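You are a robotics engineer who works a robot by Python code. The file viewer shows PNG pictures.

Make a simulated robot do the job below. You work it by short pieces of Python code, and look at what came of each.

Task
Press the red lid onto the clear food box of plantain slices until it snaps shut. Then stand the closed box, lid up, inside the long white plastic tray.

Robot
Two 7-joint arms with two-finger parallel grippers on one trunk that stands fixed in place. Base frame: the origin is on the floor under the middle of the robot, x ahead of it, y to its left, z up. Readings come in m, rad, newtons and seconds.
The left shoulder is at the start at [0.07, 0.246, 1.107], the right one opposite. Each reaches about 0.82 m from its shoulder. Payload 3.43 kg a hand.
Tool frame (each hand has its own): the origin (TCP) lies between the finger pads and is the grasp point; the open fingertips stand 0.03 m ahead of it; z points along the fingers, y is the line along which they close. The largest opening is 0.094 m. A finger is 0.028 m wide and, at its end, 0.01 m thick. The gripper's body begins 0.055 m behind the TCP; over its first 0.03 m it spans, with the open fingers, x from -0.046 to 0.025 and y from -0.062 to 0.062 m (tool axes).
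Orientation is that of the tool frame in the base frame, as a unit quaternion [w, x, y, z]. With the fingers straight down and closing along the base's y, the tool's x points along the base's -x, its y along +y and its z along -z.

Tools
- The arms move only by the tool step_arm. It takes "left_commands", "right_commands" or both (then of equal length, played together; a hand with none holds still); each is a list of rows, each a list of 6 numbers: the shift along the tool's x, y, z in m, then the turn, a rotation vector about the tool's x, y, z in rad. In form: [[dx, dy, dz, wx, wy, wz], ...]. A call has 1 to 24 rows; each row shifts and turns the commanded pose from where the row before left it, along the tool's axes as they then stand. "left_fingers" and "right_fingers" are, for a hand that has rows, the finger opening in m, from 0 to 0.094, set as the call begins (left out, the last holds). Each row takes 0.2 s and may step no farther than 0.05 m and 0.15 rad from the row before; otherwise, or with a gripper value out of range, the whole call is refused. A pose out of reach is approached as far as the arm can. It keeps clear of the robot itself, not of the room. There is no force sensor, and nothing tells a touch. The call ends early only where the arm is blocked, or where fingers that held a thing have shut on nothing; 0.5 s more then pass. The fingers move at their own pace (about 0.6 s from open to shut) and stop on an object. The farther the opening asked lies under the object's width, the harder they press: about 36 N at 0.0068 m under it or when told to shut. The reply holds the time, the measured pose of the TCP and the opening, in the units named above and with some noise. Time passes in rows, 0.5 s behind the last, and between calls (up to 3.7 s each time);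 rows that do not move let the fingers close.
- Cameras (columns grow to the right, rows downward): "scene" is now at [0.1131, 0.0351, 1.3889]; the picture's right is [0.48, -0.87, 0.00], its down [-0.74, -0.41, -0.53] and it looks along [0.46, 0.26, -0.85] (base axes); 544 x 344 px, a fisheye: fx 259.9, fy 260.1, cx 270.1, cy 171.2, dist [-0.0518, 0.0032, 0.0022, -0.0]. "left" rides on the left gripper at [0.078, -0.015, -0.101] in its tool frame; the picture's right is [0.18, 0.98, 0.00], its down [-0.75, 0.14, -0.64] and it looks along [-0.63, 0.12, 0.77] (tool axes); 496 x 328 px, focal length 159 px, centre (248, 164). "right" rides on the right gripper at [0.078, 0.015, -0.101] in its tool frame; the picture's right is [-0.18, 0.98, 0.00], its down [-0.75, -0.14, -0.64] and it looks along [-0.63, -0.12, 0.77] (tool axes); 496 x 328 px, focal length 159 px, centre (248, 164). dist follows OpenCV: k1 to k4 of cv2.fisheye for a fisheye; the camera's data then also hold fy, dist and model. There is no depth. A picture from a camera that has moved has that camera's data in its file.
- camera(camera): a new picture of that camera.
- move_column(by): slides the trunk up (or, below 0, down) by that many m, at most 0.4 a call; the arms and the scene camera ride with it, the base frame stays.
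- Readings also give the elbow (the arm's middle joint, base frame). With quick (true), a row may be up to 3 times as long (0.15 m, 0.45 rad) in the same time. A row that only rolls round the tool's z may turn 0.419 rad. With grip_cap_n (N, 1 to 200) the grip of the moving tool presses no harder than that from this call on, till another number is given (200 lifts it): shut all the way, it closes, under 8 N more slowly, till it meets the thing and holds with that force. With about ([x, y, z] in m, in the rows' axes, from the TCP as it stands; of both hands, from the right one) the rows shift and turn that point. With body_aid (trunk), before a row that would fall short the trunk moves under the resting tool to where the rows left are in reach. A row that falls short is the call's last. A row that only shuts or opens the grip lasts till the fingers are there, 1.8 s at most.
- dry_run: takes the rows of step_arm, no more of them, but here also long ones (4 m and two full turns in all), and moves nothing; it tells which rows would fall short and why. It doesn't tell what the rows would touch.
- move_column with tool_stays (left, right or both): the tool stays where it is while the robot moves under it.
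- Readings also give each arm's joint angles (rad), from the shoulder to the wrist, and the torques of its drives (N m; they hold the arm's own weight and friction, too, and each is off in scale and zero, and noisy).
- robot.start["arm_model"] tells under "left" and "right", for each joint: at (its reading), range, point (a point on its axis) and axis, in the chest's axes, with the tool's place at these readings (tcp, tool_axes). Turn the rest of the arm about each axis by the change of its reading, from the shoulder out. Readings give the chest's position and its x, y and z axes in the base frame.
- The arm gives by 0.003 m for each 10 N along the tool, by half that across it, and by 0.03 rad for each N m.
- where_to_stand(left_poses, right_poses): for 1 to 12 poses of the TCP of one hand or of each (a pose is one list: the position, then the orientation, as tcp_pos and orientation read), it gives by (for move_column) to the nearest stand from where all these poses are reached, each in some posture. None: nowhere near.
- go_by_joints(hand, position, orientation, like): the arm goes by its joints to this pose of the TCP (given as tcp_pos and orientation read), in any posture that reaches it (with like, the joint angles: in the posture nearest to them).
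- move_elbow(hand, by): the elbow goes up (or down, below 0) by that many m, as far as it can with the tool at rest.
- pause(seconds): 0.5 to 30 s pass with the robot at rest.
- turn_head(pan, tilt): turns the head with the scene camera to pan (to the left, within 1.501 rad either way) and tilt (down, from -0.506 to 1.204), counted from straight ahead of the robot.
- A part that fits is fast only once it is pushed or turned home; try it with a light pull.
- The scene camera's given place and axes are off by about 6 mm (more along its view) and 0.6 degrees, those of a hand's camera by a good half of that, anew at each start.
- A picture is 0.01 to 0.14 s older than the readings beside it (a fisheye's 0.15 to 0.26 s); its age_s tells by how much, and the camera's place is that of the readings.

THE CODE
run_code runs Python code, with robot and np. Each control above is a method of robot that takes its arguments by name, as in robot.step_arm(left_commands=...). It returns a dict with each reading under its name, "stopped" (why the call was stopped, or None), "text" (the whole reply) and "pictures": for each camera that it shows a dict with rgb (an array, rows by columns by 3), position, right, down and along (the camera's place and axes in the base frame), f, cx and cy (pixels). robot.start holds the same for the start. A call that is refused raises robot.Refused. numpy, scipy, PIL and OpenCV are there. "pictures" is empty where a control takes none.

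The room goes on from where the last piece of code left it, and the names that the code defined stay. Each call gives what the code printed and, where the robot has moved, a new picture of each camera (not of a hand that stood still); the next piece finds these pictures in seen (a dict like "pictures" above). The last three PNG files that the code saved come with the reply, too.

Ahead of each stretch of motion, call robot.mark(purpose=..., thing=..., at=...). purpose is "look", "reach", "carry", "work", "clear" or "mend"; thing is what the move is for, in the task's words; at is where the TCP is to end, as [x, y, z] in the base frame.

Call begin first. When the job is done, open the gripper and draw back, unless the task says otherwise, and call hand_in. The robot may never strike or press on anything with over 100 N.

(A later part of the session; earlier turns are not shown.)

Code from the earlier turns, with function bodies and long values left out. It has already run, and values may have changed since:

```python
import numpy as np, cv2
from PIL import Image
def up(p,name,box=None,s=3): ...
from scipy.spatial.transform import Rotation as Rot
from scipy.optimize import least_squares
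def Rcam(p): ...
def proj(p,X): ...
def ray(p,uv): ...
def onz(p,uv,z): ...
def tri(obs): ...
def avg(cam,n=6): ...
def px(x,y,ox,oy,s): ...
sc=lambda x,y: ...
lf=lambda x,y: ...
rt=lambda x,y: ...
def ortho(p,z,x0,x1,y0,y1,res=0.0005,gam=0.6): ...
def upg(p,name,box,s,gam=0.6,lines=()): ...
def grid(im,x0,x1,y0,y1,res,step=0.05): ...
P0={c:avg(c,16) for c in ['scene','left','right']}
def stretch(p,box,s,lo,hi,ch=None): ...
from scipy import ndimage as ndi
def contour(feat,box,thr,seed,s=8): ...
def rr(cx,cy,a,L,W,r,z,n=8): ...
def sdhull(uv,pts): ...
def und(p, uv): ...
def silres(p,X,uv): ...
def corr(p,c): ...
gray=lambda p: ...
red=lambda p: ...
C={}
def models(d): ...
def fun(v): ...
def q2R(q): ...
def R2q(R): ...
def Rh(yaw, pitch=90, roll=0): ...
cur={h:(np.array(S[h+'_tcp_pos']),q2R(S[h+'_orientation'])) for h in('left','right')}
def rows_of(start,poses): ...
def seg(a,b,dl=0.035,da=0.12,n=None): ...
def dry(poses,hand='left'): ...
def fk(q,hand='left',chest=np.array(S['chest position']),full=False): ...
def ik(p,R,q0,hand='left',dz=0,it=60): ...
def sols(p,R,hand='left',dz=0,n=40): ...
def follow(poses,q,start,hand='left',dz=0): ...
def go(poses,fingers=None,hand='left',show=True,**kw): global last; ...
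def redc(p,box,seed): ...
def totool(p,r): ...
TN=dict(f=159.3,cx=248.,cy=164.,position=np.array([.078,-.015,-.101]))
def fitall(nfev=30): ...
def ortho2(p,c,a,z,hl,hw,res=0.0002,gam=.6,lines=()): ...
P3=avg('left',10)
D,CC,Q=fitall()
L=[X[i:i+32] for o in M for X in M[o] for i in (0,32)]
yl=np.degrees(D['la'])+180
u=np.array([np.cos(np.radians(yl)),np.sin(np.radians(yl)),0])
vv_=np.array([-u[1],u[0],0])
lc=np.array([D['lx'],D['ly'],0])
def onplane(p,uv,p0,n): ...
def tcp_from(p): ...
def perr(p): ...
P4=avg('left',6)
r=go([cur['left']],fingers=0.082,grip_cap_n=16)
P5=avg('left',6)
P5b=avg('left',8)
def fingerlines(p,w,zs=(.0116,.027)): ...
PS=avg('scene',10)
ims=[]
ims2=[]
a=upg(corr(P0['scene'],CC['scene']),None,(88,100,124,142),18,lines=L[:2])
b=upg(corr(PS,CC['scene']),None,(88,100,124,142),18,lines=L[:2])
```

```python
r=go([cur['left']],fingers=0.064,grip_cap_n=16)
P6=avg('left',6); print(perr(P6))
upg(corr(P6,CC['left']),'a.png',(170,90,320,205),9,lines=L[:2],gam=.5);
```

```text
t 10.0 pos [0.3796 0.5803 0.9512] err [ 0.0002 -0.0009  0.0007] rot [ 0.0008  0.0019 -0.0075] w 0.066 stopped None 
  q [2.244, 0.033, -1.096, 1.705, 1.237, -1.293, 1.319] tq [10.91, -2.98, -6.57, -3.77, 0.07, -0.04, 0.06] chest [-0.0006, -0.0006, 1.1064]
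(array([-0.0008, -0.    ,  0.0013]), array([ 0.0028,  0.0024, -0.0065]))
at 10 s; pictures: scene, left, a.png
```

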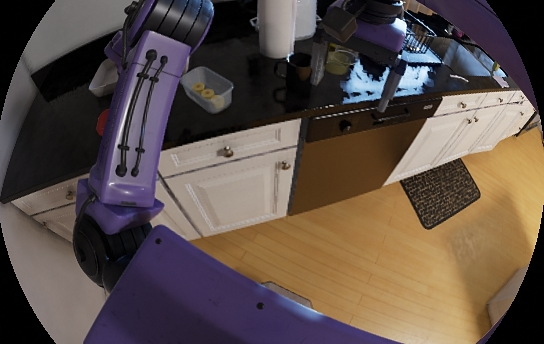

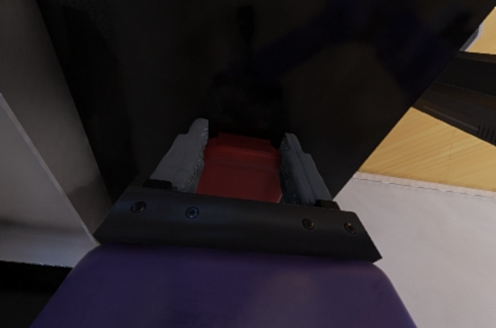

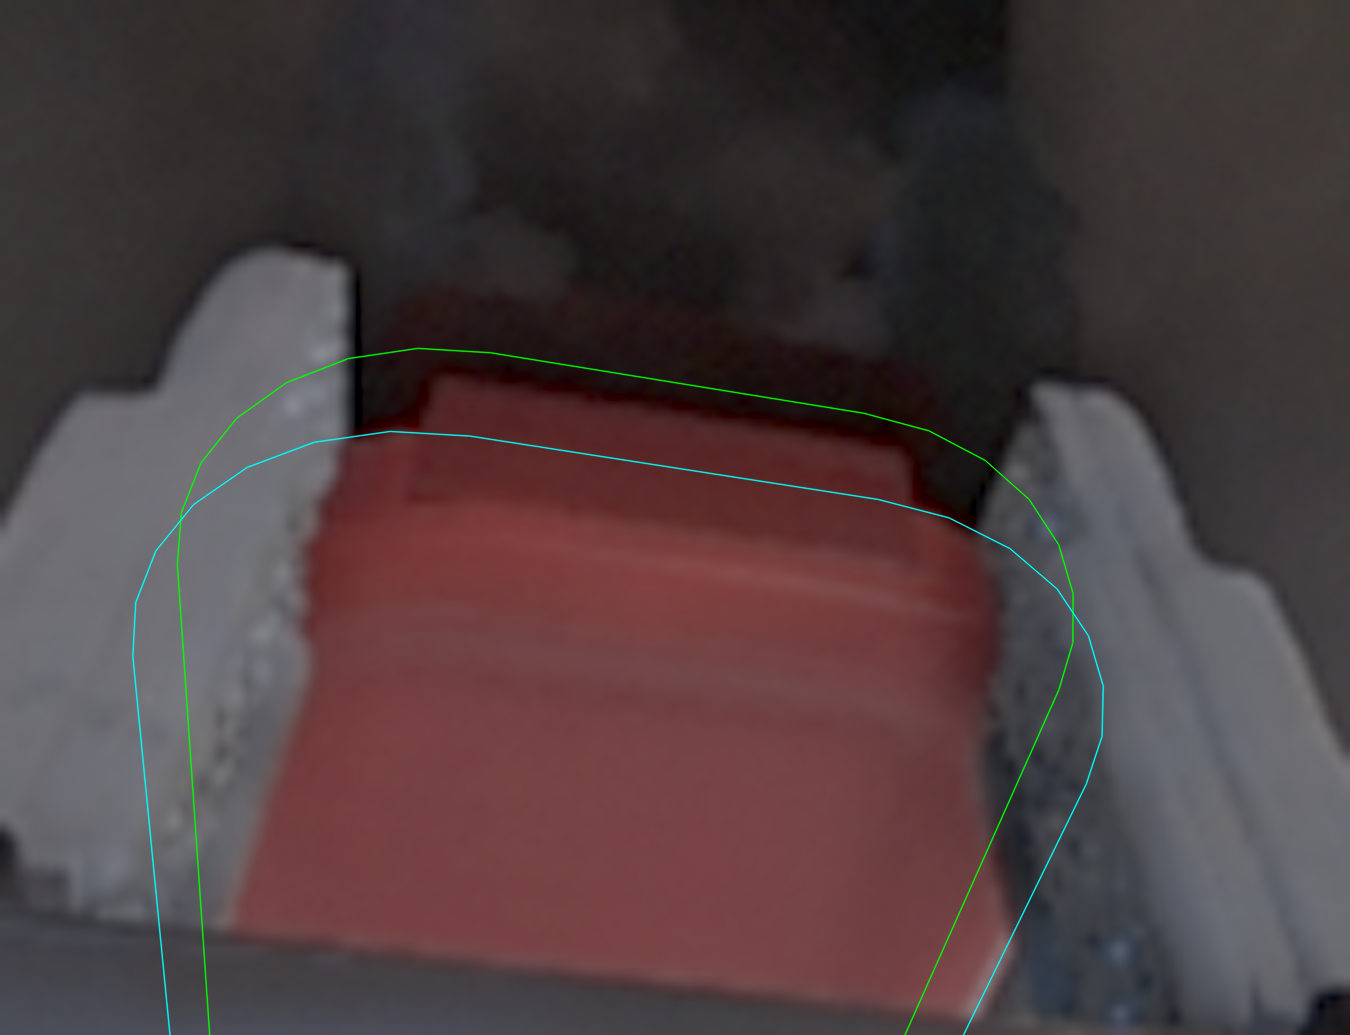

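```python
P6=avg('left',8); PS=avg('scene',8)
def lidlines(c,a): return [rr(c[0],c[1],a,D['lL'],D['lW'],D['lr'],z) for z in(.9238,.9385)]
lc2=lc+u*0.0085
Ls=lidlines(lc2,D['la'])
ims=[[ortho2(corr(p,CC['left']),(c-u*0.06)[:2],np.radians(yl-90),z,.06,.04,.0002,gam=.5,lines=lidlines(c,D['la'])[:1]) for z in(.9238,.9385)] for p,c in((P5b,lc),(P6,lc2))]
Image.fromarray(np.vstack([np.hstack(a) for a in ims])).save('a.png')
a=upg(corr(P0['scene'],CC['scene']),None,(88,100,124,142),18,lines=L[:2]); b=upg(corr(PS,CC['scene']),None,(88,100,124,142),18,lines=Ls)
Image.fromarray(np.hstack([a,b])).save('b.png')
```

```text
at 10 s; pictures: a.png, b.png
```

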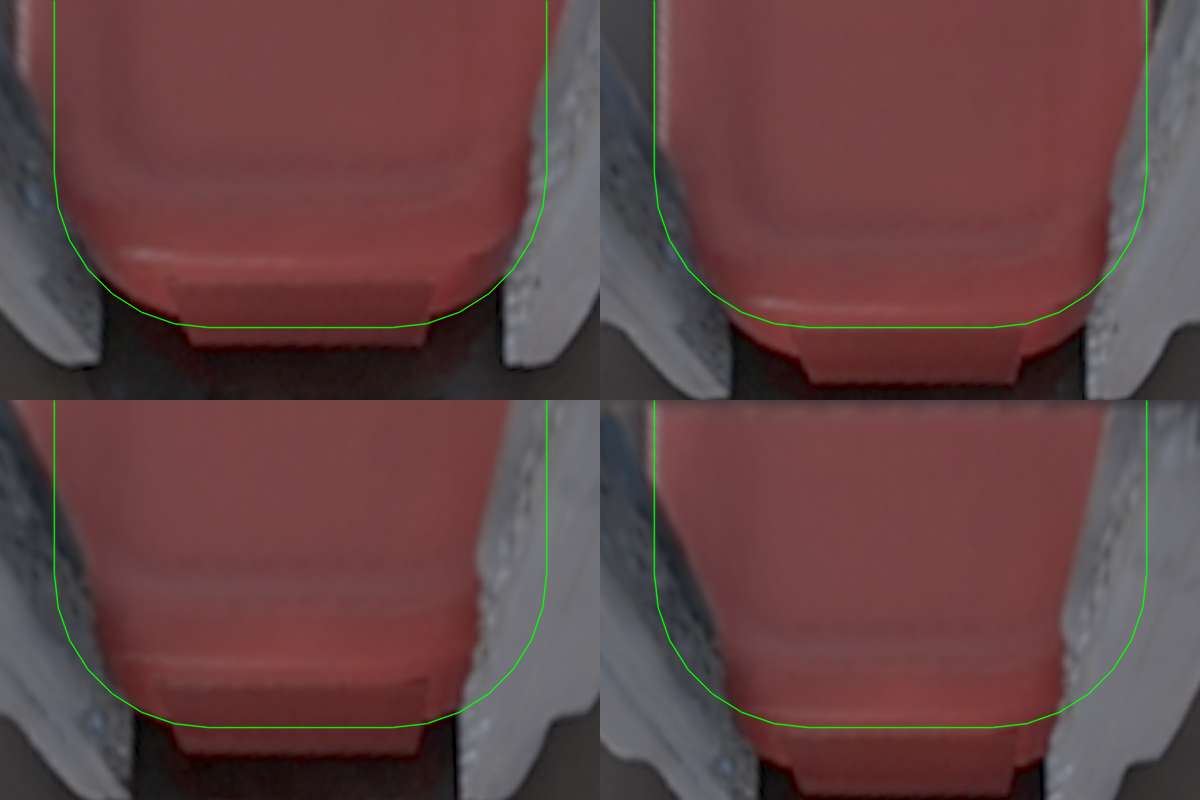

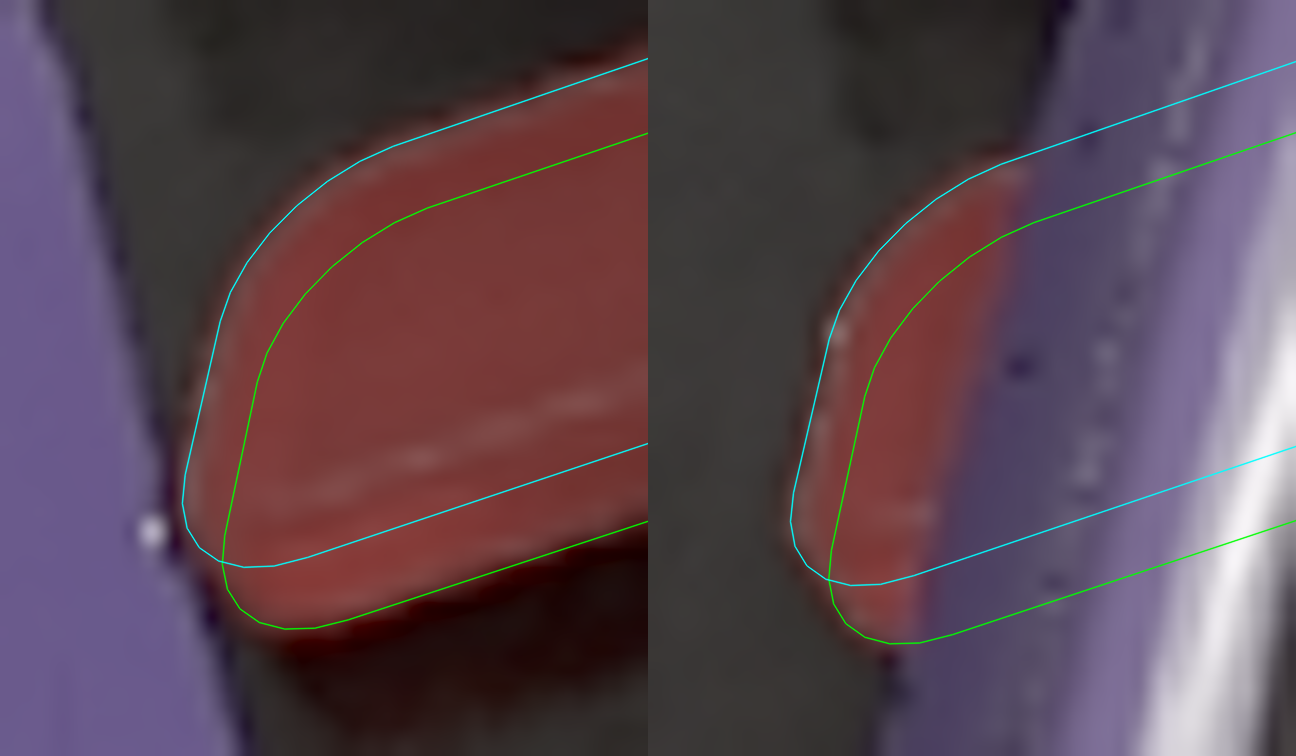

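```python
lc2=lc+u*0.0067+vv_*0.0012
r=go([cur['left']],fingers=0.058,grip_cap_n=25)
P7=avg('left',4); print(perr(P7))
upg(P7,'a.png',(170,90,320,205),9,gam=.5)
if r['left_width']>0.0625:
    robot.mark(purpose='carry',thing='red lid',at=[.479,.362,.992])
    p,R=cur['left']
    r=go([(p+[0,0,z],R) for z in(.003,.008,.014)])
    P8=avg('left',4); print(perr(P8))
    upg(P8,'b.png',(170,90,320,205),9,gam=.5)
```

```text
t 10.6 pos [0.3812 0.582  0.9509] err [0.0018 0.0008 0.0004] rot [ 0.0008  0.0019 -0.0075] w 0.0563 stopped None 
  q [2.244, 0.035, -1.096, 1.702, 1.237, -1.293, 1.321] tq [10.98, -3.12, -6.74, -3.82, 0.05, -0.07, 0.03] chest [-0.0006, -0.0006, 1.1064]
(array([ 0.0011,  0.0002, -0.0005]), array([ 0.0008,  0.0005, -0.0083]))
at 11 s; pictures: scene, left, a.png
```

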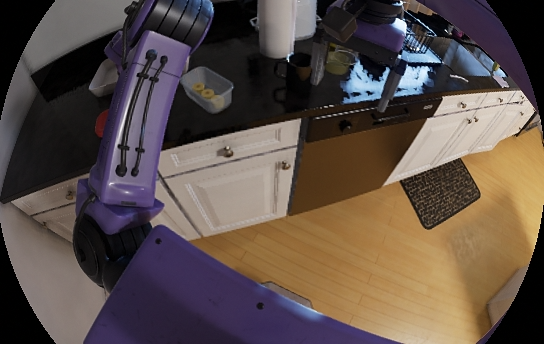

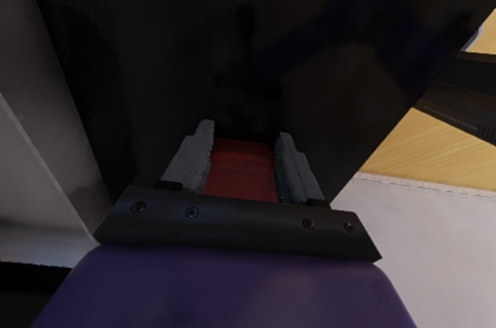

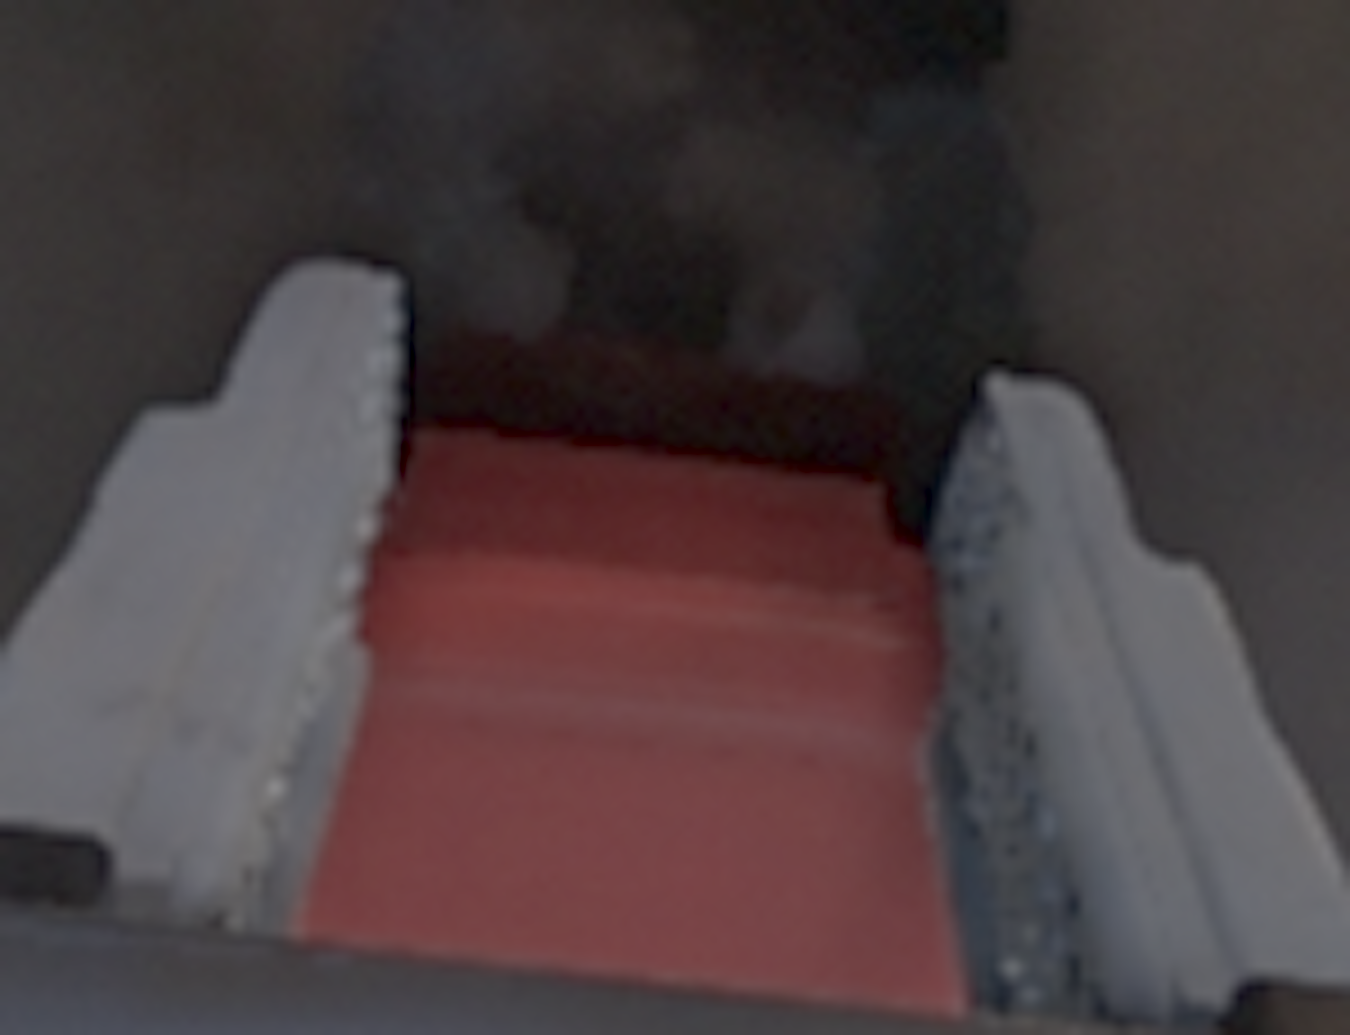

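```python
P7=avg('left',8); PS=avg('scene',8)
def showlid(c,a,P,PS=None):
    uu=-np.array([np.cos(a),np.sin(a),0])
    ims=[[ortho2(corr(p,CC['left']),(c_-u_*0.06)[:2],a_+np.pi/2,z,.06,.04,.0002,gam=.5,lines=lidlines(c_,a_)[:1]) for z in(.9238,.9385)] for p,c_,a_,u_ in((P5b,lc,D['la'],u),(P,c,a,uu))]
    Image.fromarray(np.vstack([np.hstack(x) for x in ims])).save('a.png')
    if PS is not None:
        x=upg(corr(P0['scene'],CC['scene']),None,(88,100,124,142),18,lines=L[:2]); b=upg(corr(PS,CC['scene']),None,(88,100,124,142),18,lines=lidlines(c,a))
        Image.fromarray(np.hstack([x,b])).save('b.png')
lc2=lc+u*0.011+vv_*0.002; la2=D['la']
showlid(lc2,la2,P7,PS)
```

```text
at 11 s; pictures: a.png, b.png
```

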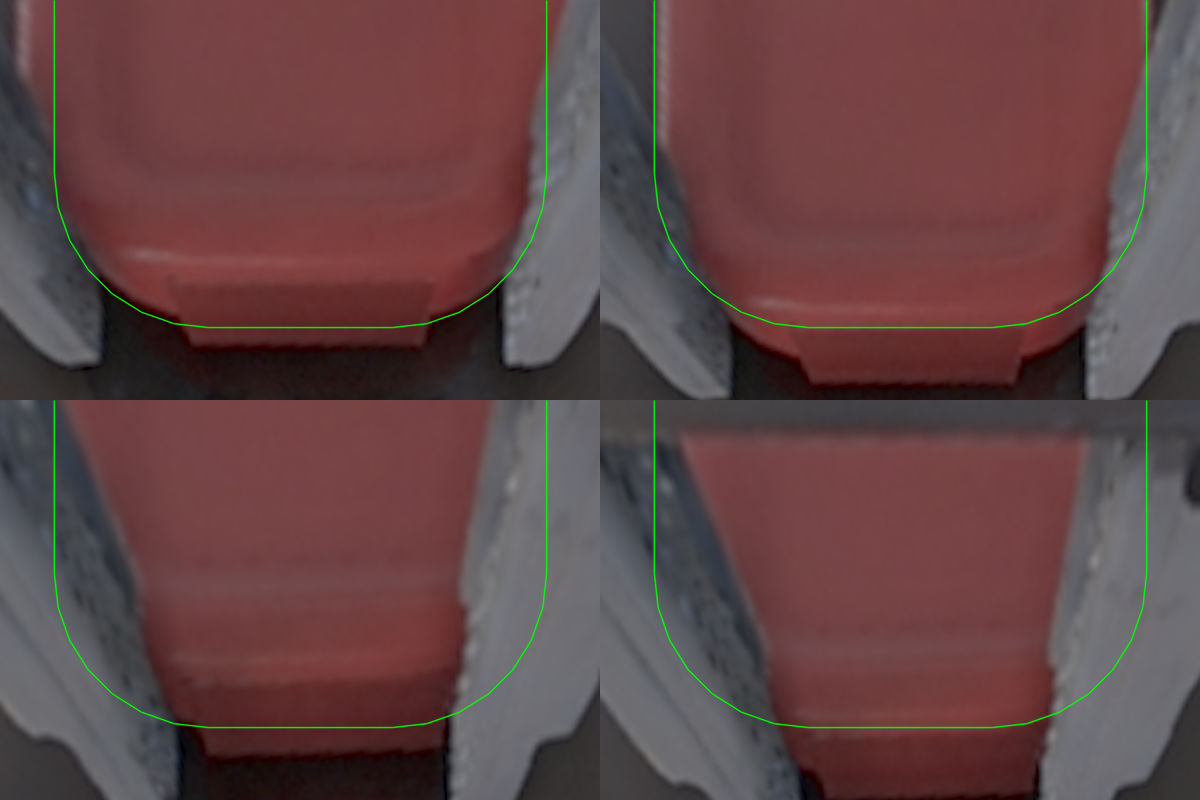

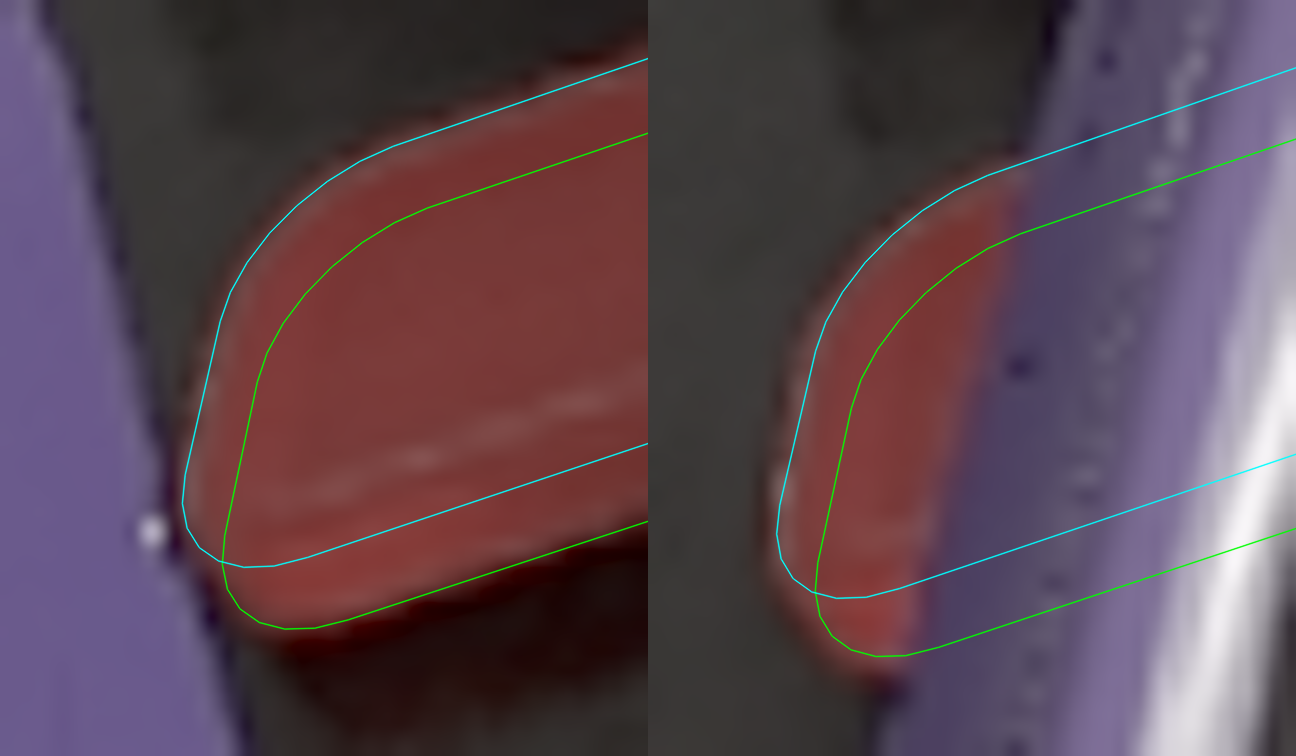

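```python
la2=D['la']+0.033; u2=-np.array([np.cos(la2),np.sin(la2),0]); v2=np.array([-u2[1],u2[0],0]); yl2=np.degrees(la2)+180
E2=lc+u*(0.0098-D['lL']/2)-vv_*0.0016; lc2=E2+u2*D['lL']/2
p0=cur['left'][0]; s0,w0=(p0-E2)@u2,(p0-E2)@v2; print(s0,w0)
g2=E2+u2*0.0195+v2*0.0130+[0,0,.9505]
robot.mark(purpose='mend',thing='red lid',at=g2.tolist())
ps=[]
for t in(0.03,.12,.3,.55,.8,1):
    ps.append((E2+u2*(s0+(0.0195-s0)*t)+v2*(w0+(0.0130-w0)*min(1,1.3*t))+[0,0,.9505],Rh(yl+(yl2-22.5-yl)*min(1,1.15*t))))
r=go(ps,fingers=0.094)
P8=avg('left',6); print(perr(P8))
upg(corr(P8,CC['left']),'c.png',(170,80,320,205),8,lines=lidlines(lc2,la2),gam=.5)
showlid(lc2,la2,P8)
```

```text
-0.0017462295716190322 0.0016585180985455473
t 12.2 pos [0.3547 0.5873 0.9499] err [-0.0014 -0.     -0.0006] rot [-0.     -0.     -0.0026] w 0.0941 stopped None 
  q [2.288, 0.061, -1.11, 1.754, 1.197, -1.253, 0.899] tq [11.16, -3.6, -6.84, -3.58, 0.0, -0.02, -0.03] chest [-0.0007, -0.0005, 1.1059]
(array([-0.0012,  0.0017, -0.0009]), array([-0.0012,  0.0003, -0.0064]))
at 12 s; pictures: scene, left, c.png, a.png
```

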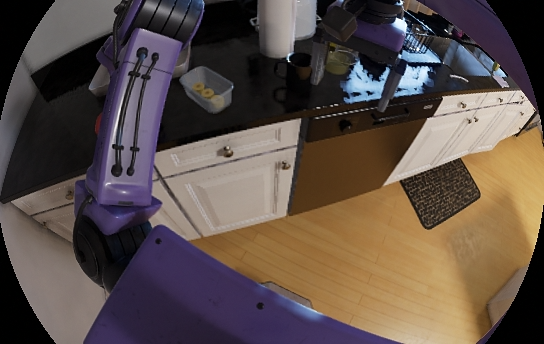

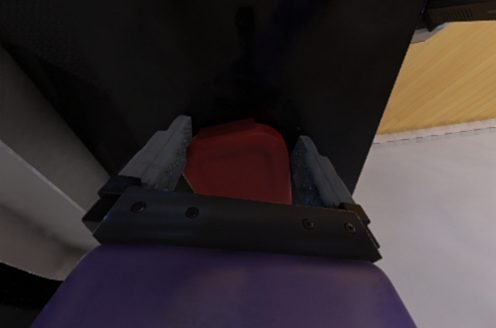

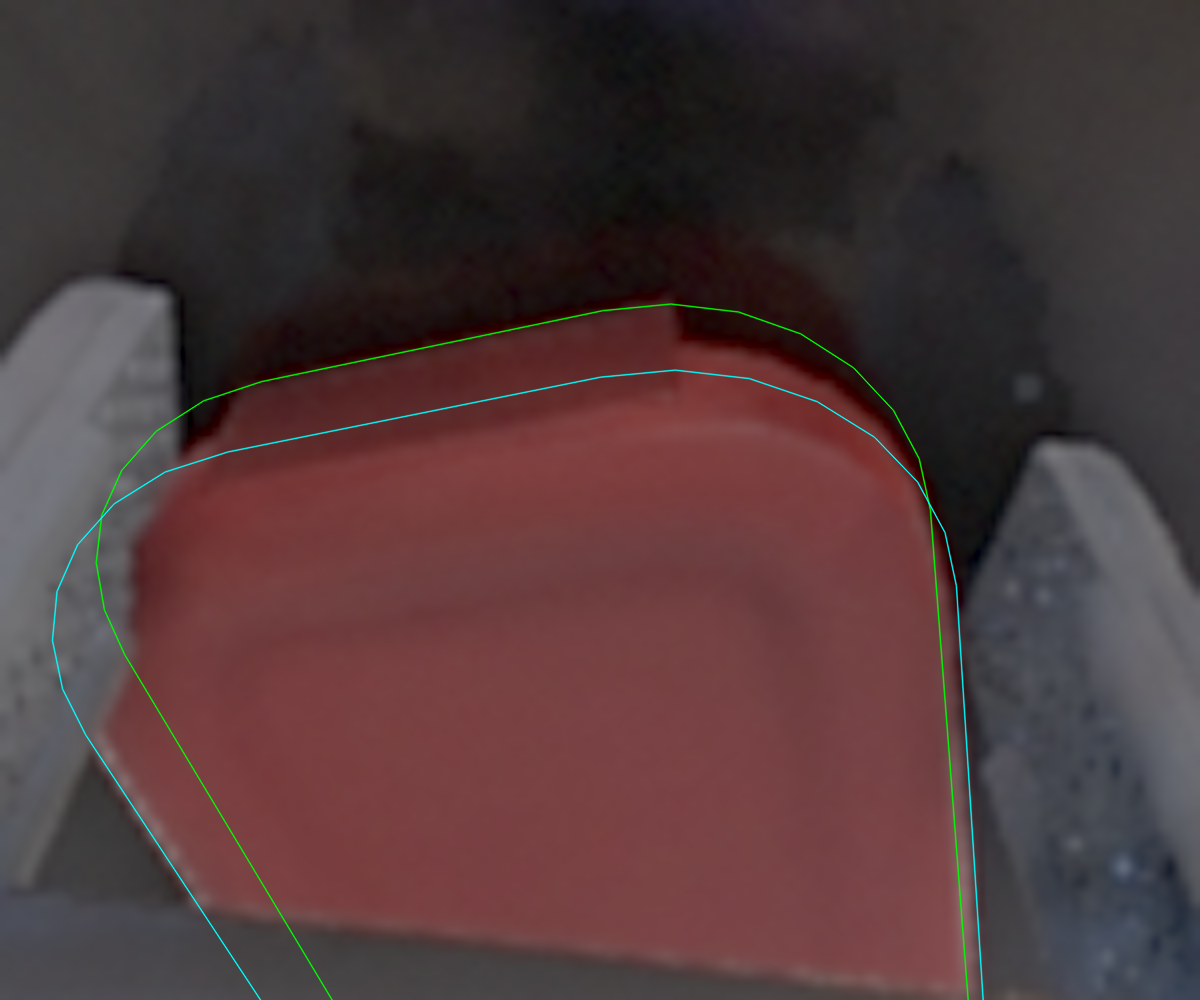

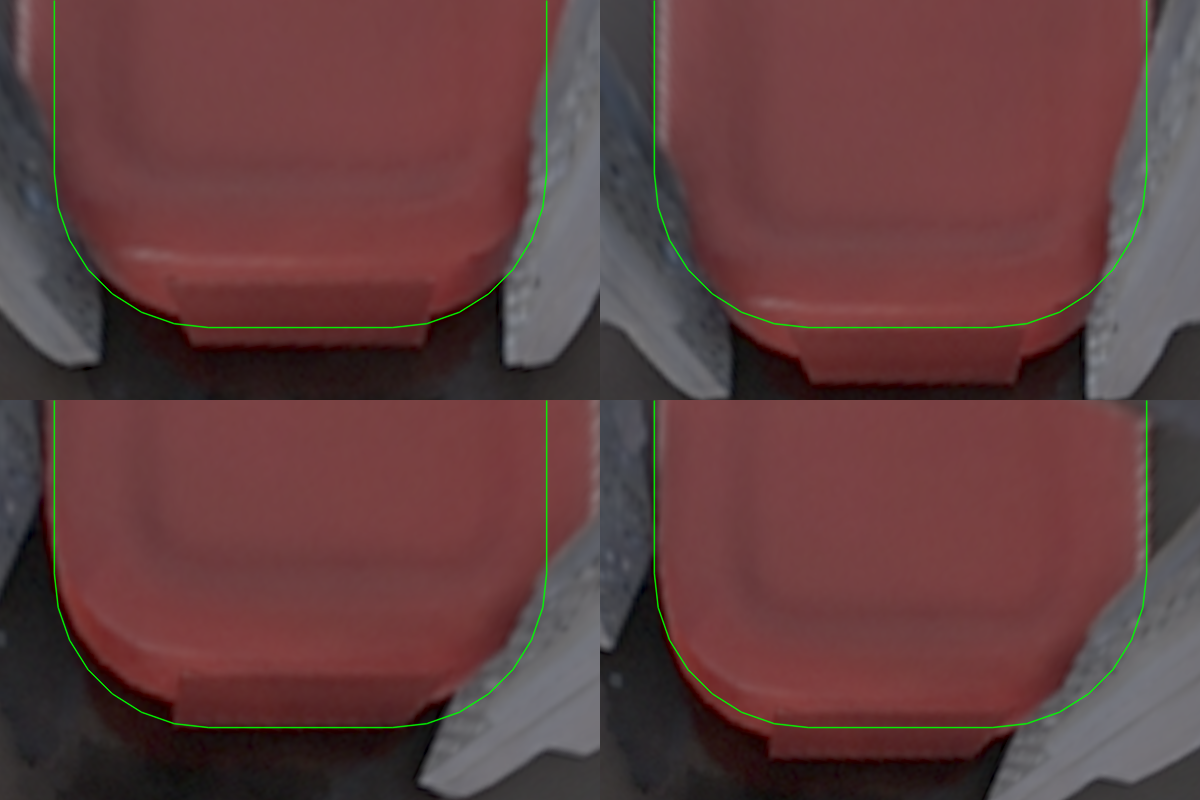

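```python
r=go([cur['left']],fingers=0.076,grip_cap_n=20)
P9=avg('left',4); print(perr(P9))
upg(P9,'a.png',(170,80,320,205),8,gam=.5)
if r['left_width']>0.081:
    robot.mark(purpose='carry',thing='red lid',at=[.47,.384,.992])
    p,R=cur['left']
    r=go([(p+[0,0,z],R) for z in(.003,.009,.018)])
    P10=avg('left',4); print(perr(P10))
    upg(P10,'b.png',(170,80,320,205),8,gam=.5)
```

```text
t 13.2 pos [0.3552 0.587  0.9495] err [-0.0009 -0.0003 -0.001 ] rot [-0.0006  0.0028 -0.0026] w 0.0873 stopped None 
  q [2.286, 0.061, -1.108, 1.752, 1.197, -1.253, 0.901] tq [10.72, -4.05, -6.14, -3.33, 0.13, -0.09, -0.03] chest [-0.0006, -0.0006, 1.1059]
(array([-0.0005,  0.0007, -0.001 ]), array([-0.0002, -0.0001, -0.0032]))
t 14.2 pos [0.3574 0.586  0.9691] err [ 0.0013 -0.0013  0.0006] rot [-0.0028 -0.0006 -0.0043] w 0.0873 stopped None 
  q [2.321, 0.045, -1.127, 1.747, 1.176, -1.293, 0.934] tq [11.08, -4.09, -6.76, -4.12, -0.01, -0.13, 0.04] chest [-0.0006, -0.0007, 1.1058]
(array([0.0009, 0.0005, 0.0004]), array([-0.0009, -0.    , -0.0062]))
at 14 s; pictures: scene, left, a.png, b.png
```

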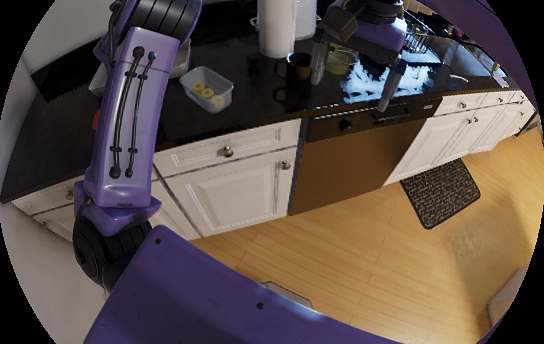

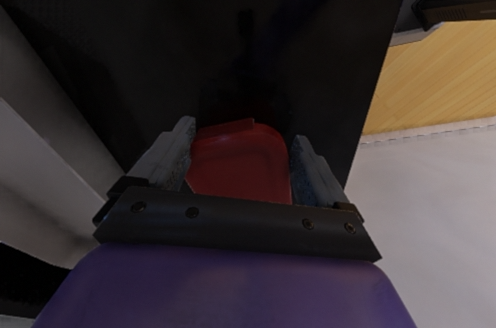

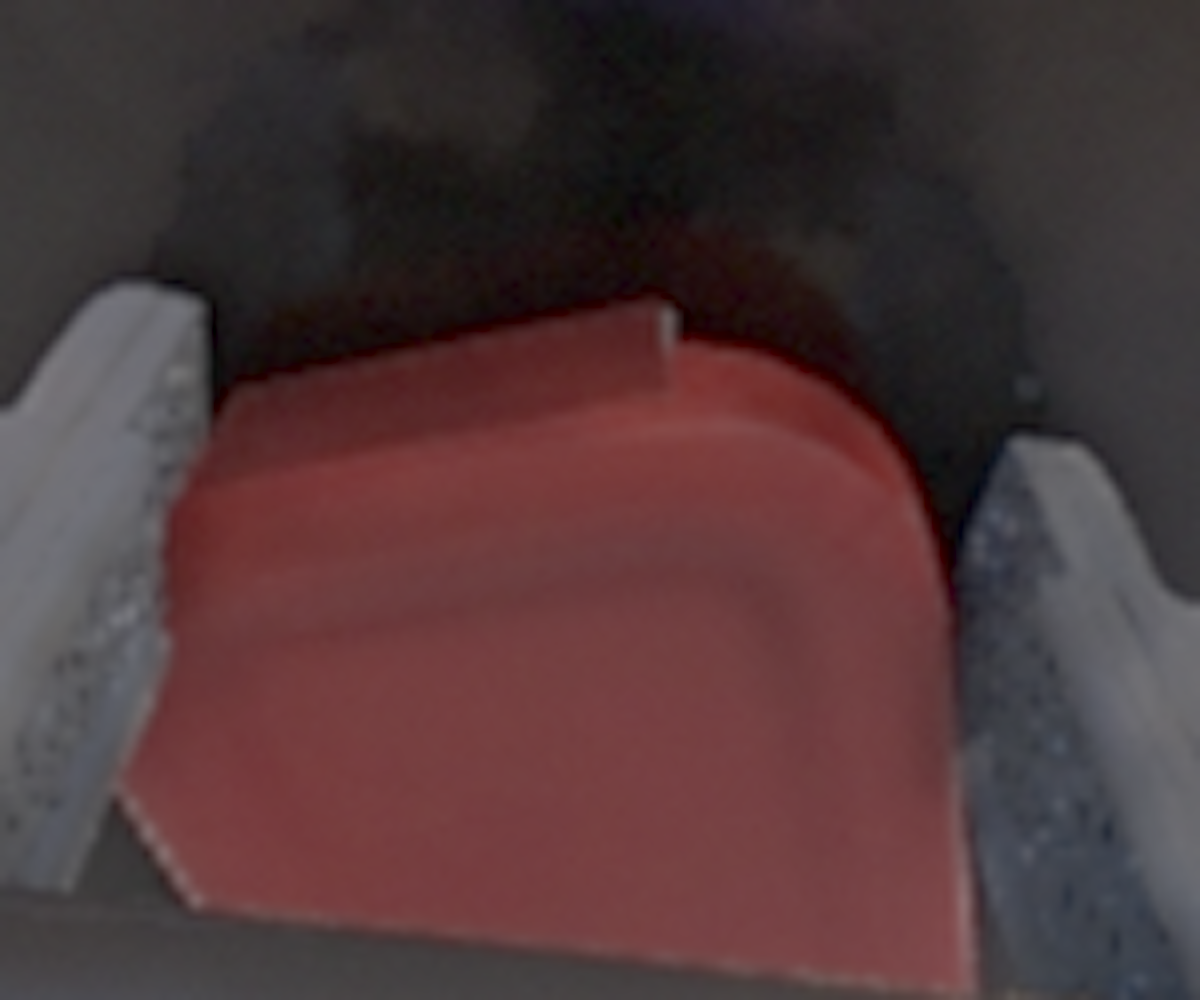

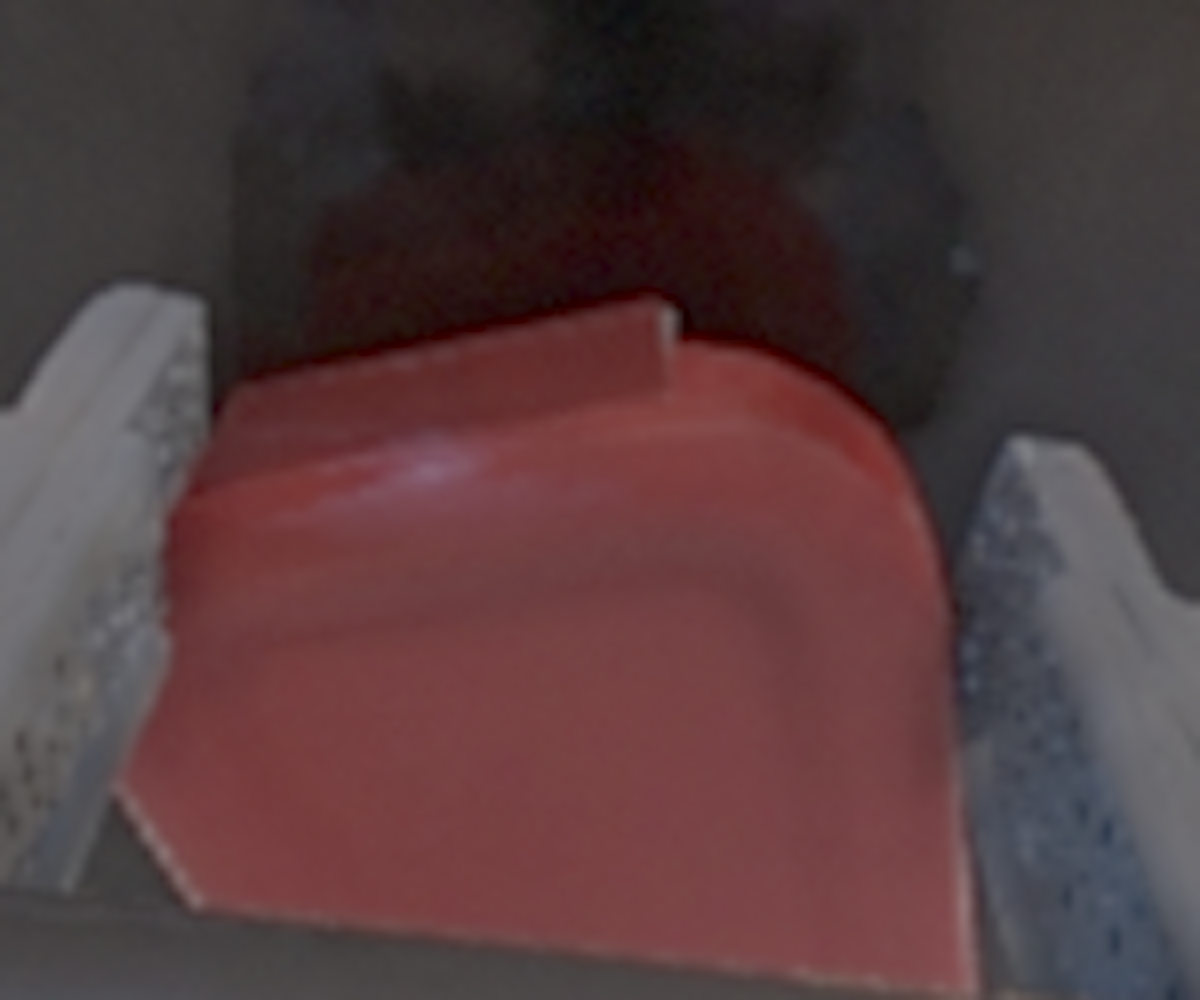

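```python
P10=avg('left',10)
def lidshape(Lx,Wx,rx,hs,re,fo,fh):
    # lid frame: origin at the top centre, +x away from the held end
    body=np.vstack([rr(0,0,0,Lx,Wx,rx,-hs)]+[rr(0,0,0,Lx-2*re*(1-np.cos(t)),Wx-2*re*(1-np.cos(t)),rx-re*(1-np.cos(t)),-re+re*np.sin(t)) for t in(0,.5,1.0,1.57)])
    fl=[np.array([[s*(Lx/2+x),y,z] for x in(fo,fo-.002) for y in(-.0245,.0245) for z in(-.003,-fh)]) for s in(1,-1)]
    return [body]+fl
def place(X,x,y,z,a,rx=0,ry=0): return Rot.from_euler('xyz',[rx,ry,a]).apply(X)+[x,y,z]
def redc2(p,box,seed):
    f=p['f32'][...,0]; g=p['f32'][...,1]
    m=((f-g)>18)&(f>28); lab,n=ndi.label(m); m=ndi.binary_fill_holes(lab==lab[seed[1],seed[0]])
    ins=ndi.binary_erosion(m,iterations=1)&~ndi.binary_erosion(m,iterations=3); out=ndi.binary_dilation(m,iterations=3)&~ndi.binary_dilation(m,iterations=1)
    sm=lambda w:ndi.gaussian_filter(f*w,2)/np.maximum(ndi.gaussian_filter(w*1.0,2),1e-6)
    a,b=sm(ins),sm(out); t=(f-b)/np.maximum(a-b,5); t[~ndi.binary_dilation(m,iterations=2)]=0; t[ndi.binary_erosion(m,iterations=2)]=1
    return contour(t,box,0.55,seed)
CL={}
c=redc2(P3,(185,110,300,205),(240,160)); CL['l3']=c[c[:,1]<191]
c=redc2(P4,(180,110,300,208),(240,165)); CL['l4']=c[(c[:,1]<190)&(((c[:,0]>197)&(c[:,1]<152))|((c[:,0]<200)&(c[:,1]>172))|((c[:,0]>270)&(c[:,1]>180)))]
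c=redc2(P10,(180,105,300,208),(240,165)); CH=c[((c[:,0]>200)&(c[:,1]<147))|((c[:,0]<200)&(c[:,1]>180)&(c[:,1]<191))|((c[:,0]>280)&(c[:,1]>186)&(c[:,1]<201))]
c=redc2(P8,(176,105,300,208),(240,165)); CH8=c[((c[:,0]>196)&(c[:,1]<152))|((c[:,0]<200)&(c[:,1]>176)&(c[:,1]<191))|((c[:,0]>280)&(c[:,1]>166)&(c[:,1]<201))]
for k in('scene','left','l1','l2'): CL[k]=C['lid',k]
QQ=dict(Q); QQ['l4']=corr(P4,CC['left'])
TC=corr(TN,CC['left']); keys=list(CL)
def fun(v):
    sh=lidshape(*v[:7]); r=[]
    for i,k in enumerate(keys):
        dv=v[18+6*i:24+6*i]; q=corr(QQ[k],dv)
        r.append(np.min([silres(q,place(X,*v[7:11]),CL[k]) for X in sh],0)/.5); r.append(dv/np.array([.0008]*3+[.0015]*3))
    for cc,o in((CH,v[11:14]),(CH8,v[14:17])):
        Xs=[place(X,o[0],o[1],v[17],o[2])*[-1,1,-1] for X in sh]
        r.append(np.min([silres(TC,X,cc) for X in Xs],0)/.5)
    r.append([(v[17]-(v[9]-.9496))/.0008,(v[4]-.003)/.001,(v[5])/.001])
    return np.concatenate(r)
v0=np.r_[.171,.099,.031,.0165,.003,0.0005,.024,D['lx'],D['ly'],.940,np.radians(yl), .067,.014,.4,.067,.014,.4,-.0096,np.zeros(6*len(keys))]
res=least_squares(fun,v0,x_scale=.01,loss='soft_l1',max_nfev=25); sd=np.sqrt(np.diag(np.linalg.pinv(res.jac.T@res.jac)))
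print(res.x[:18],sd[:18],np.std(res.fun),sep='\n'); LS=res.x[:7]; SH=lidshape(*LS); INH=np.r_[res.x[11:13],res.x[17],res.x[13]]
q=dict(TC); q['f32']=P10['f32']; q['rgb']=P10['rgb']
Xs=[place(X,*INH)*[-1,1,-1] for X in SH]
upg(q,'a.png',(170,100,310,210),9,gam=.5,lines=[Xs[0][:32],Xs[0][64:96],Xs[2][[0,1,3,2]]]);
```

```text
[ 0.1698  0.0979  0.0305  0.0165  0.0022 -0.0003  0.025   0.3242  0.6357
  0.9415  2.3614  0.0669  0.0138  0.4037  0.0679  0.015   0.407  -0.0093]
[0.0006 0.0003 0.0003 0.0008 0.0011 0.0003 0.001  0.0005 0.0006 0.0012
 0.0014 0.0004 0.0002 0.0044 0.0004 0.0003 0.0048 0.0009]
1.1088577724609496
at 14 s; pictures: a.png
```

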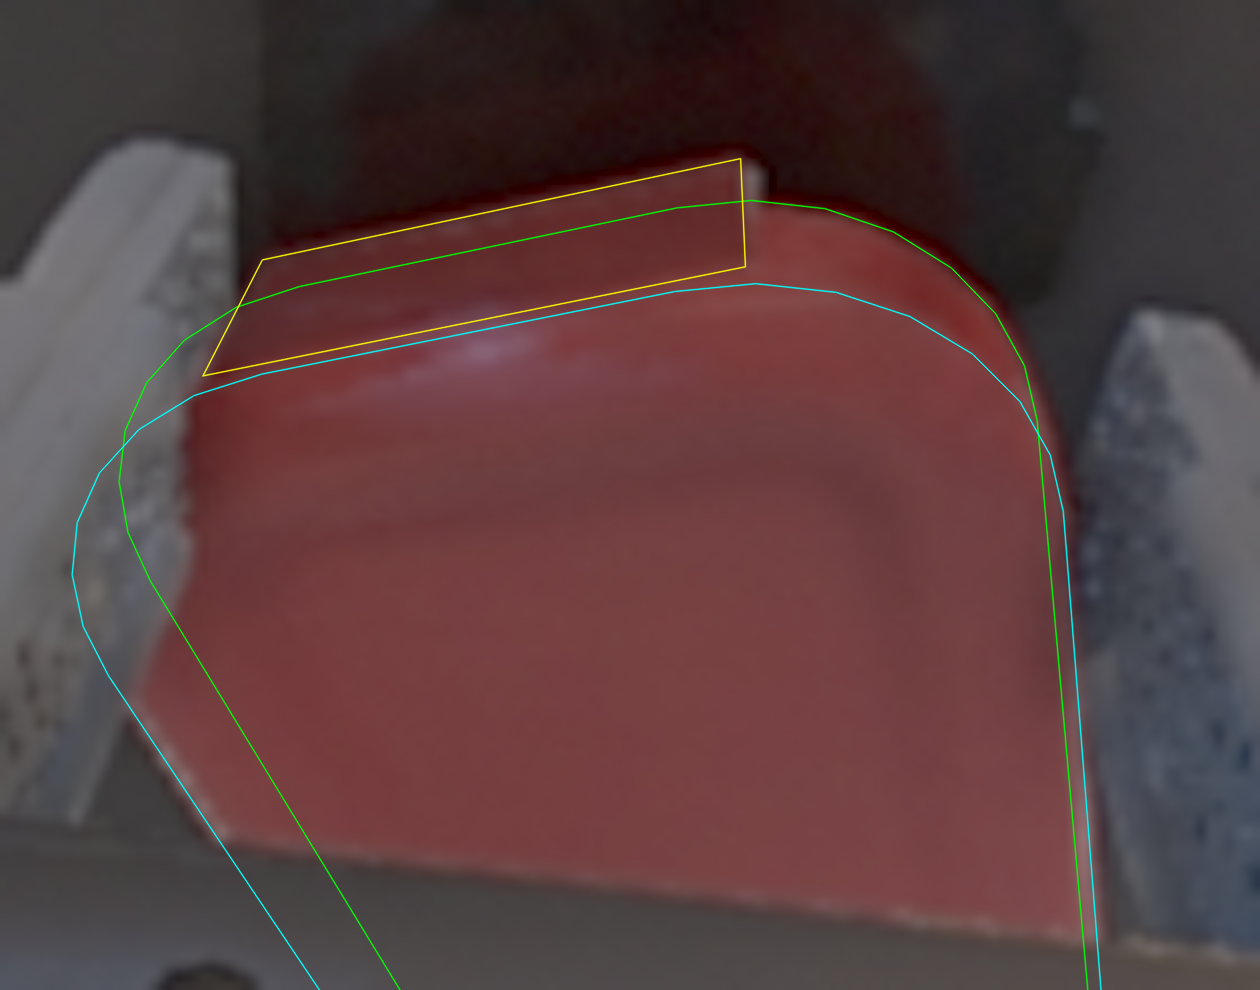

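```python
from scipy.interpolate import CubicSpline, PchipInterpolator
def handfor(c,a,z):
    h=a-INH[3]; ch,sh=np.cos(h),np.sin(h)
    return np.array([c[0]-ch*INH[0]+sh*INH[1],c[1]-sh*INH[0]-ch*INH[1],z]),np.degrees(h)
def spline(way,n,ease=True):
    # way: rows of [x,y,z,yaw,pitch]
    W=np.array(way,float); d=np.maximum(np.linalg.norm(np.diff(W[:,:3],axis=0),axis=1),np.linalg.norm(np.diff(W[:,3:],axis=0),axis=1)*np.pi/180*0.25)
    s=np.r_[0,np.cumsum(d)]; f=PchipInterpolator(s/s[-1],W); t=np.arange(1,n+1)/n
    if ease: t=0.4*t+0.6*(3*t**2-2*t**3)
    return [(w[:3],Rh(w[3],w[4])) for w in f(t)]
hp,hy=handfor((D['bx'],D['by']),D['ba'],1.04); print(hp,hy)
p,R=cur['left']; y0=yl2-22.5
ps=spline([[*p,y0,90],[.366,.565,1.03,y0-7,90],[.42,.47,1.052,80,90],[*hp,hy,90]],14)
dry(ps)
robot.mark(purpose='carry',thing='red lid',at=[hp[0],hp[1],.99])
r=go(ps)
P11=avg('left',10); print(perr(P11)); PS=avg('scene',8); PR=avg('right',8)
def lidworld(P):
    a,R=tcp_from(P); return [a+R.apply(place(X,*INH)*[-1,1,-1]) for X in SH]
M=models(D); BL=[X[i:i+32] for X in M['box'] for i in(0,32)]
upg(corr(P11,CC['left']),'a.png',(170,70,320,210),8,gam=.6,lines=BL)
W_=lidworld(P11)
upg(corr(PR,CC['right']),'b.png',(370,20,496,140),9,lines=BL[:1]+[W_[0][:32],W_[0][64:96]]);
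```

```text
[0.47   0.3837 1.04  ] 52.67423287825861
every row is in reach
t 17.6 pos [0.4682 0.3836 1.0394] err [-0.0018 -0.0001 -0.0006] rot [-0.0009 -0.0027 -0.0037] w 0.0873 stopped None 
  q [2.672, -0.25, -0.599, 1.787, 0.88, -1.325, 0.581] tq [11.16, -0.41, -4.0, -5.3, -0.02, -0.13, 0.0] chest [-0.0007, -0.0007, 1.1066]
(array([-0.0011, -0.0004, -0.0018]), array([-0.0006, -0.0025, -0.0043]))
at 18 s; pictures: scene, left, a.png, b.png
```

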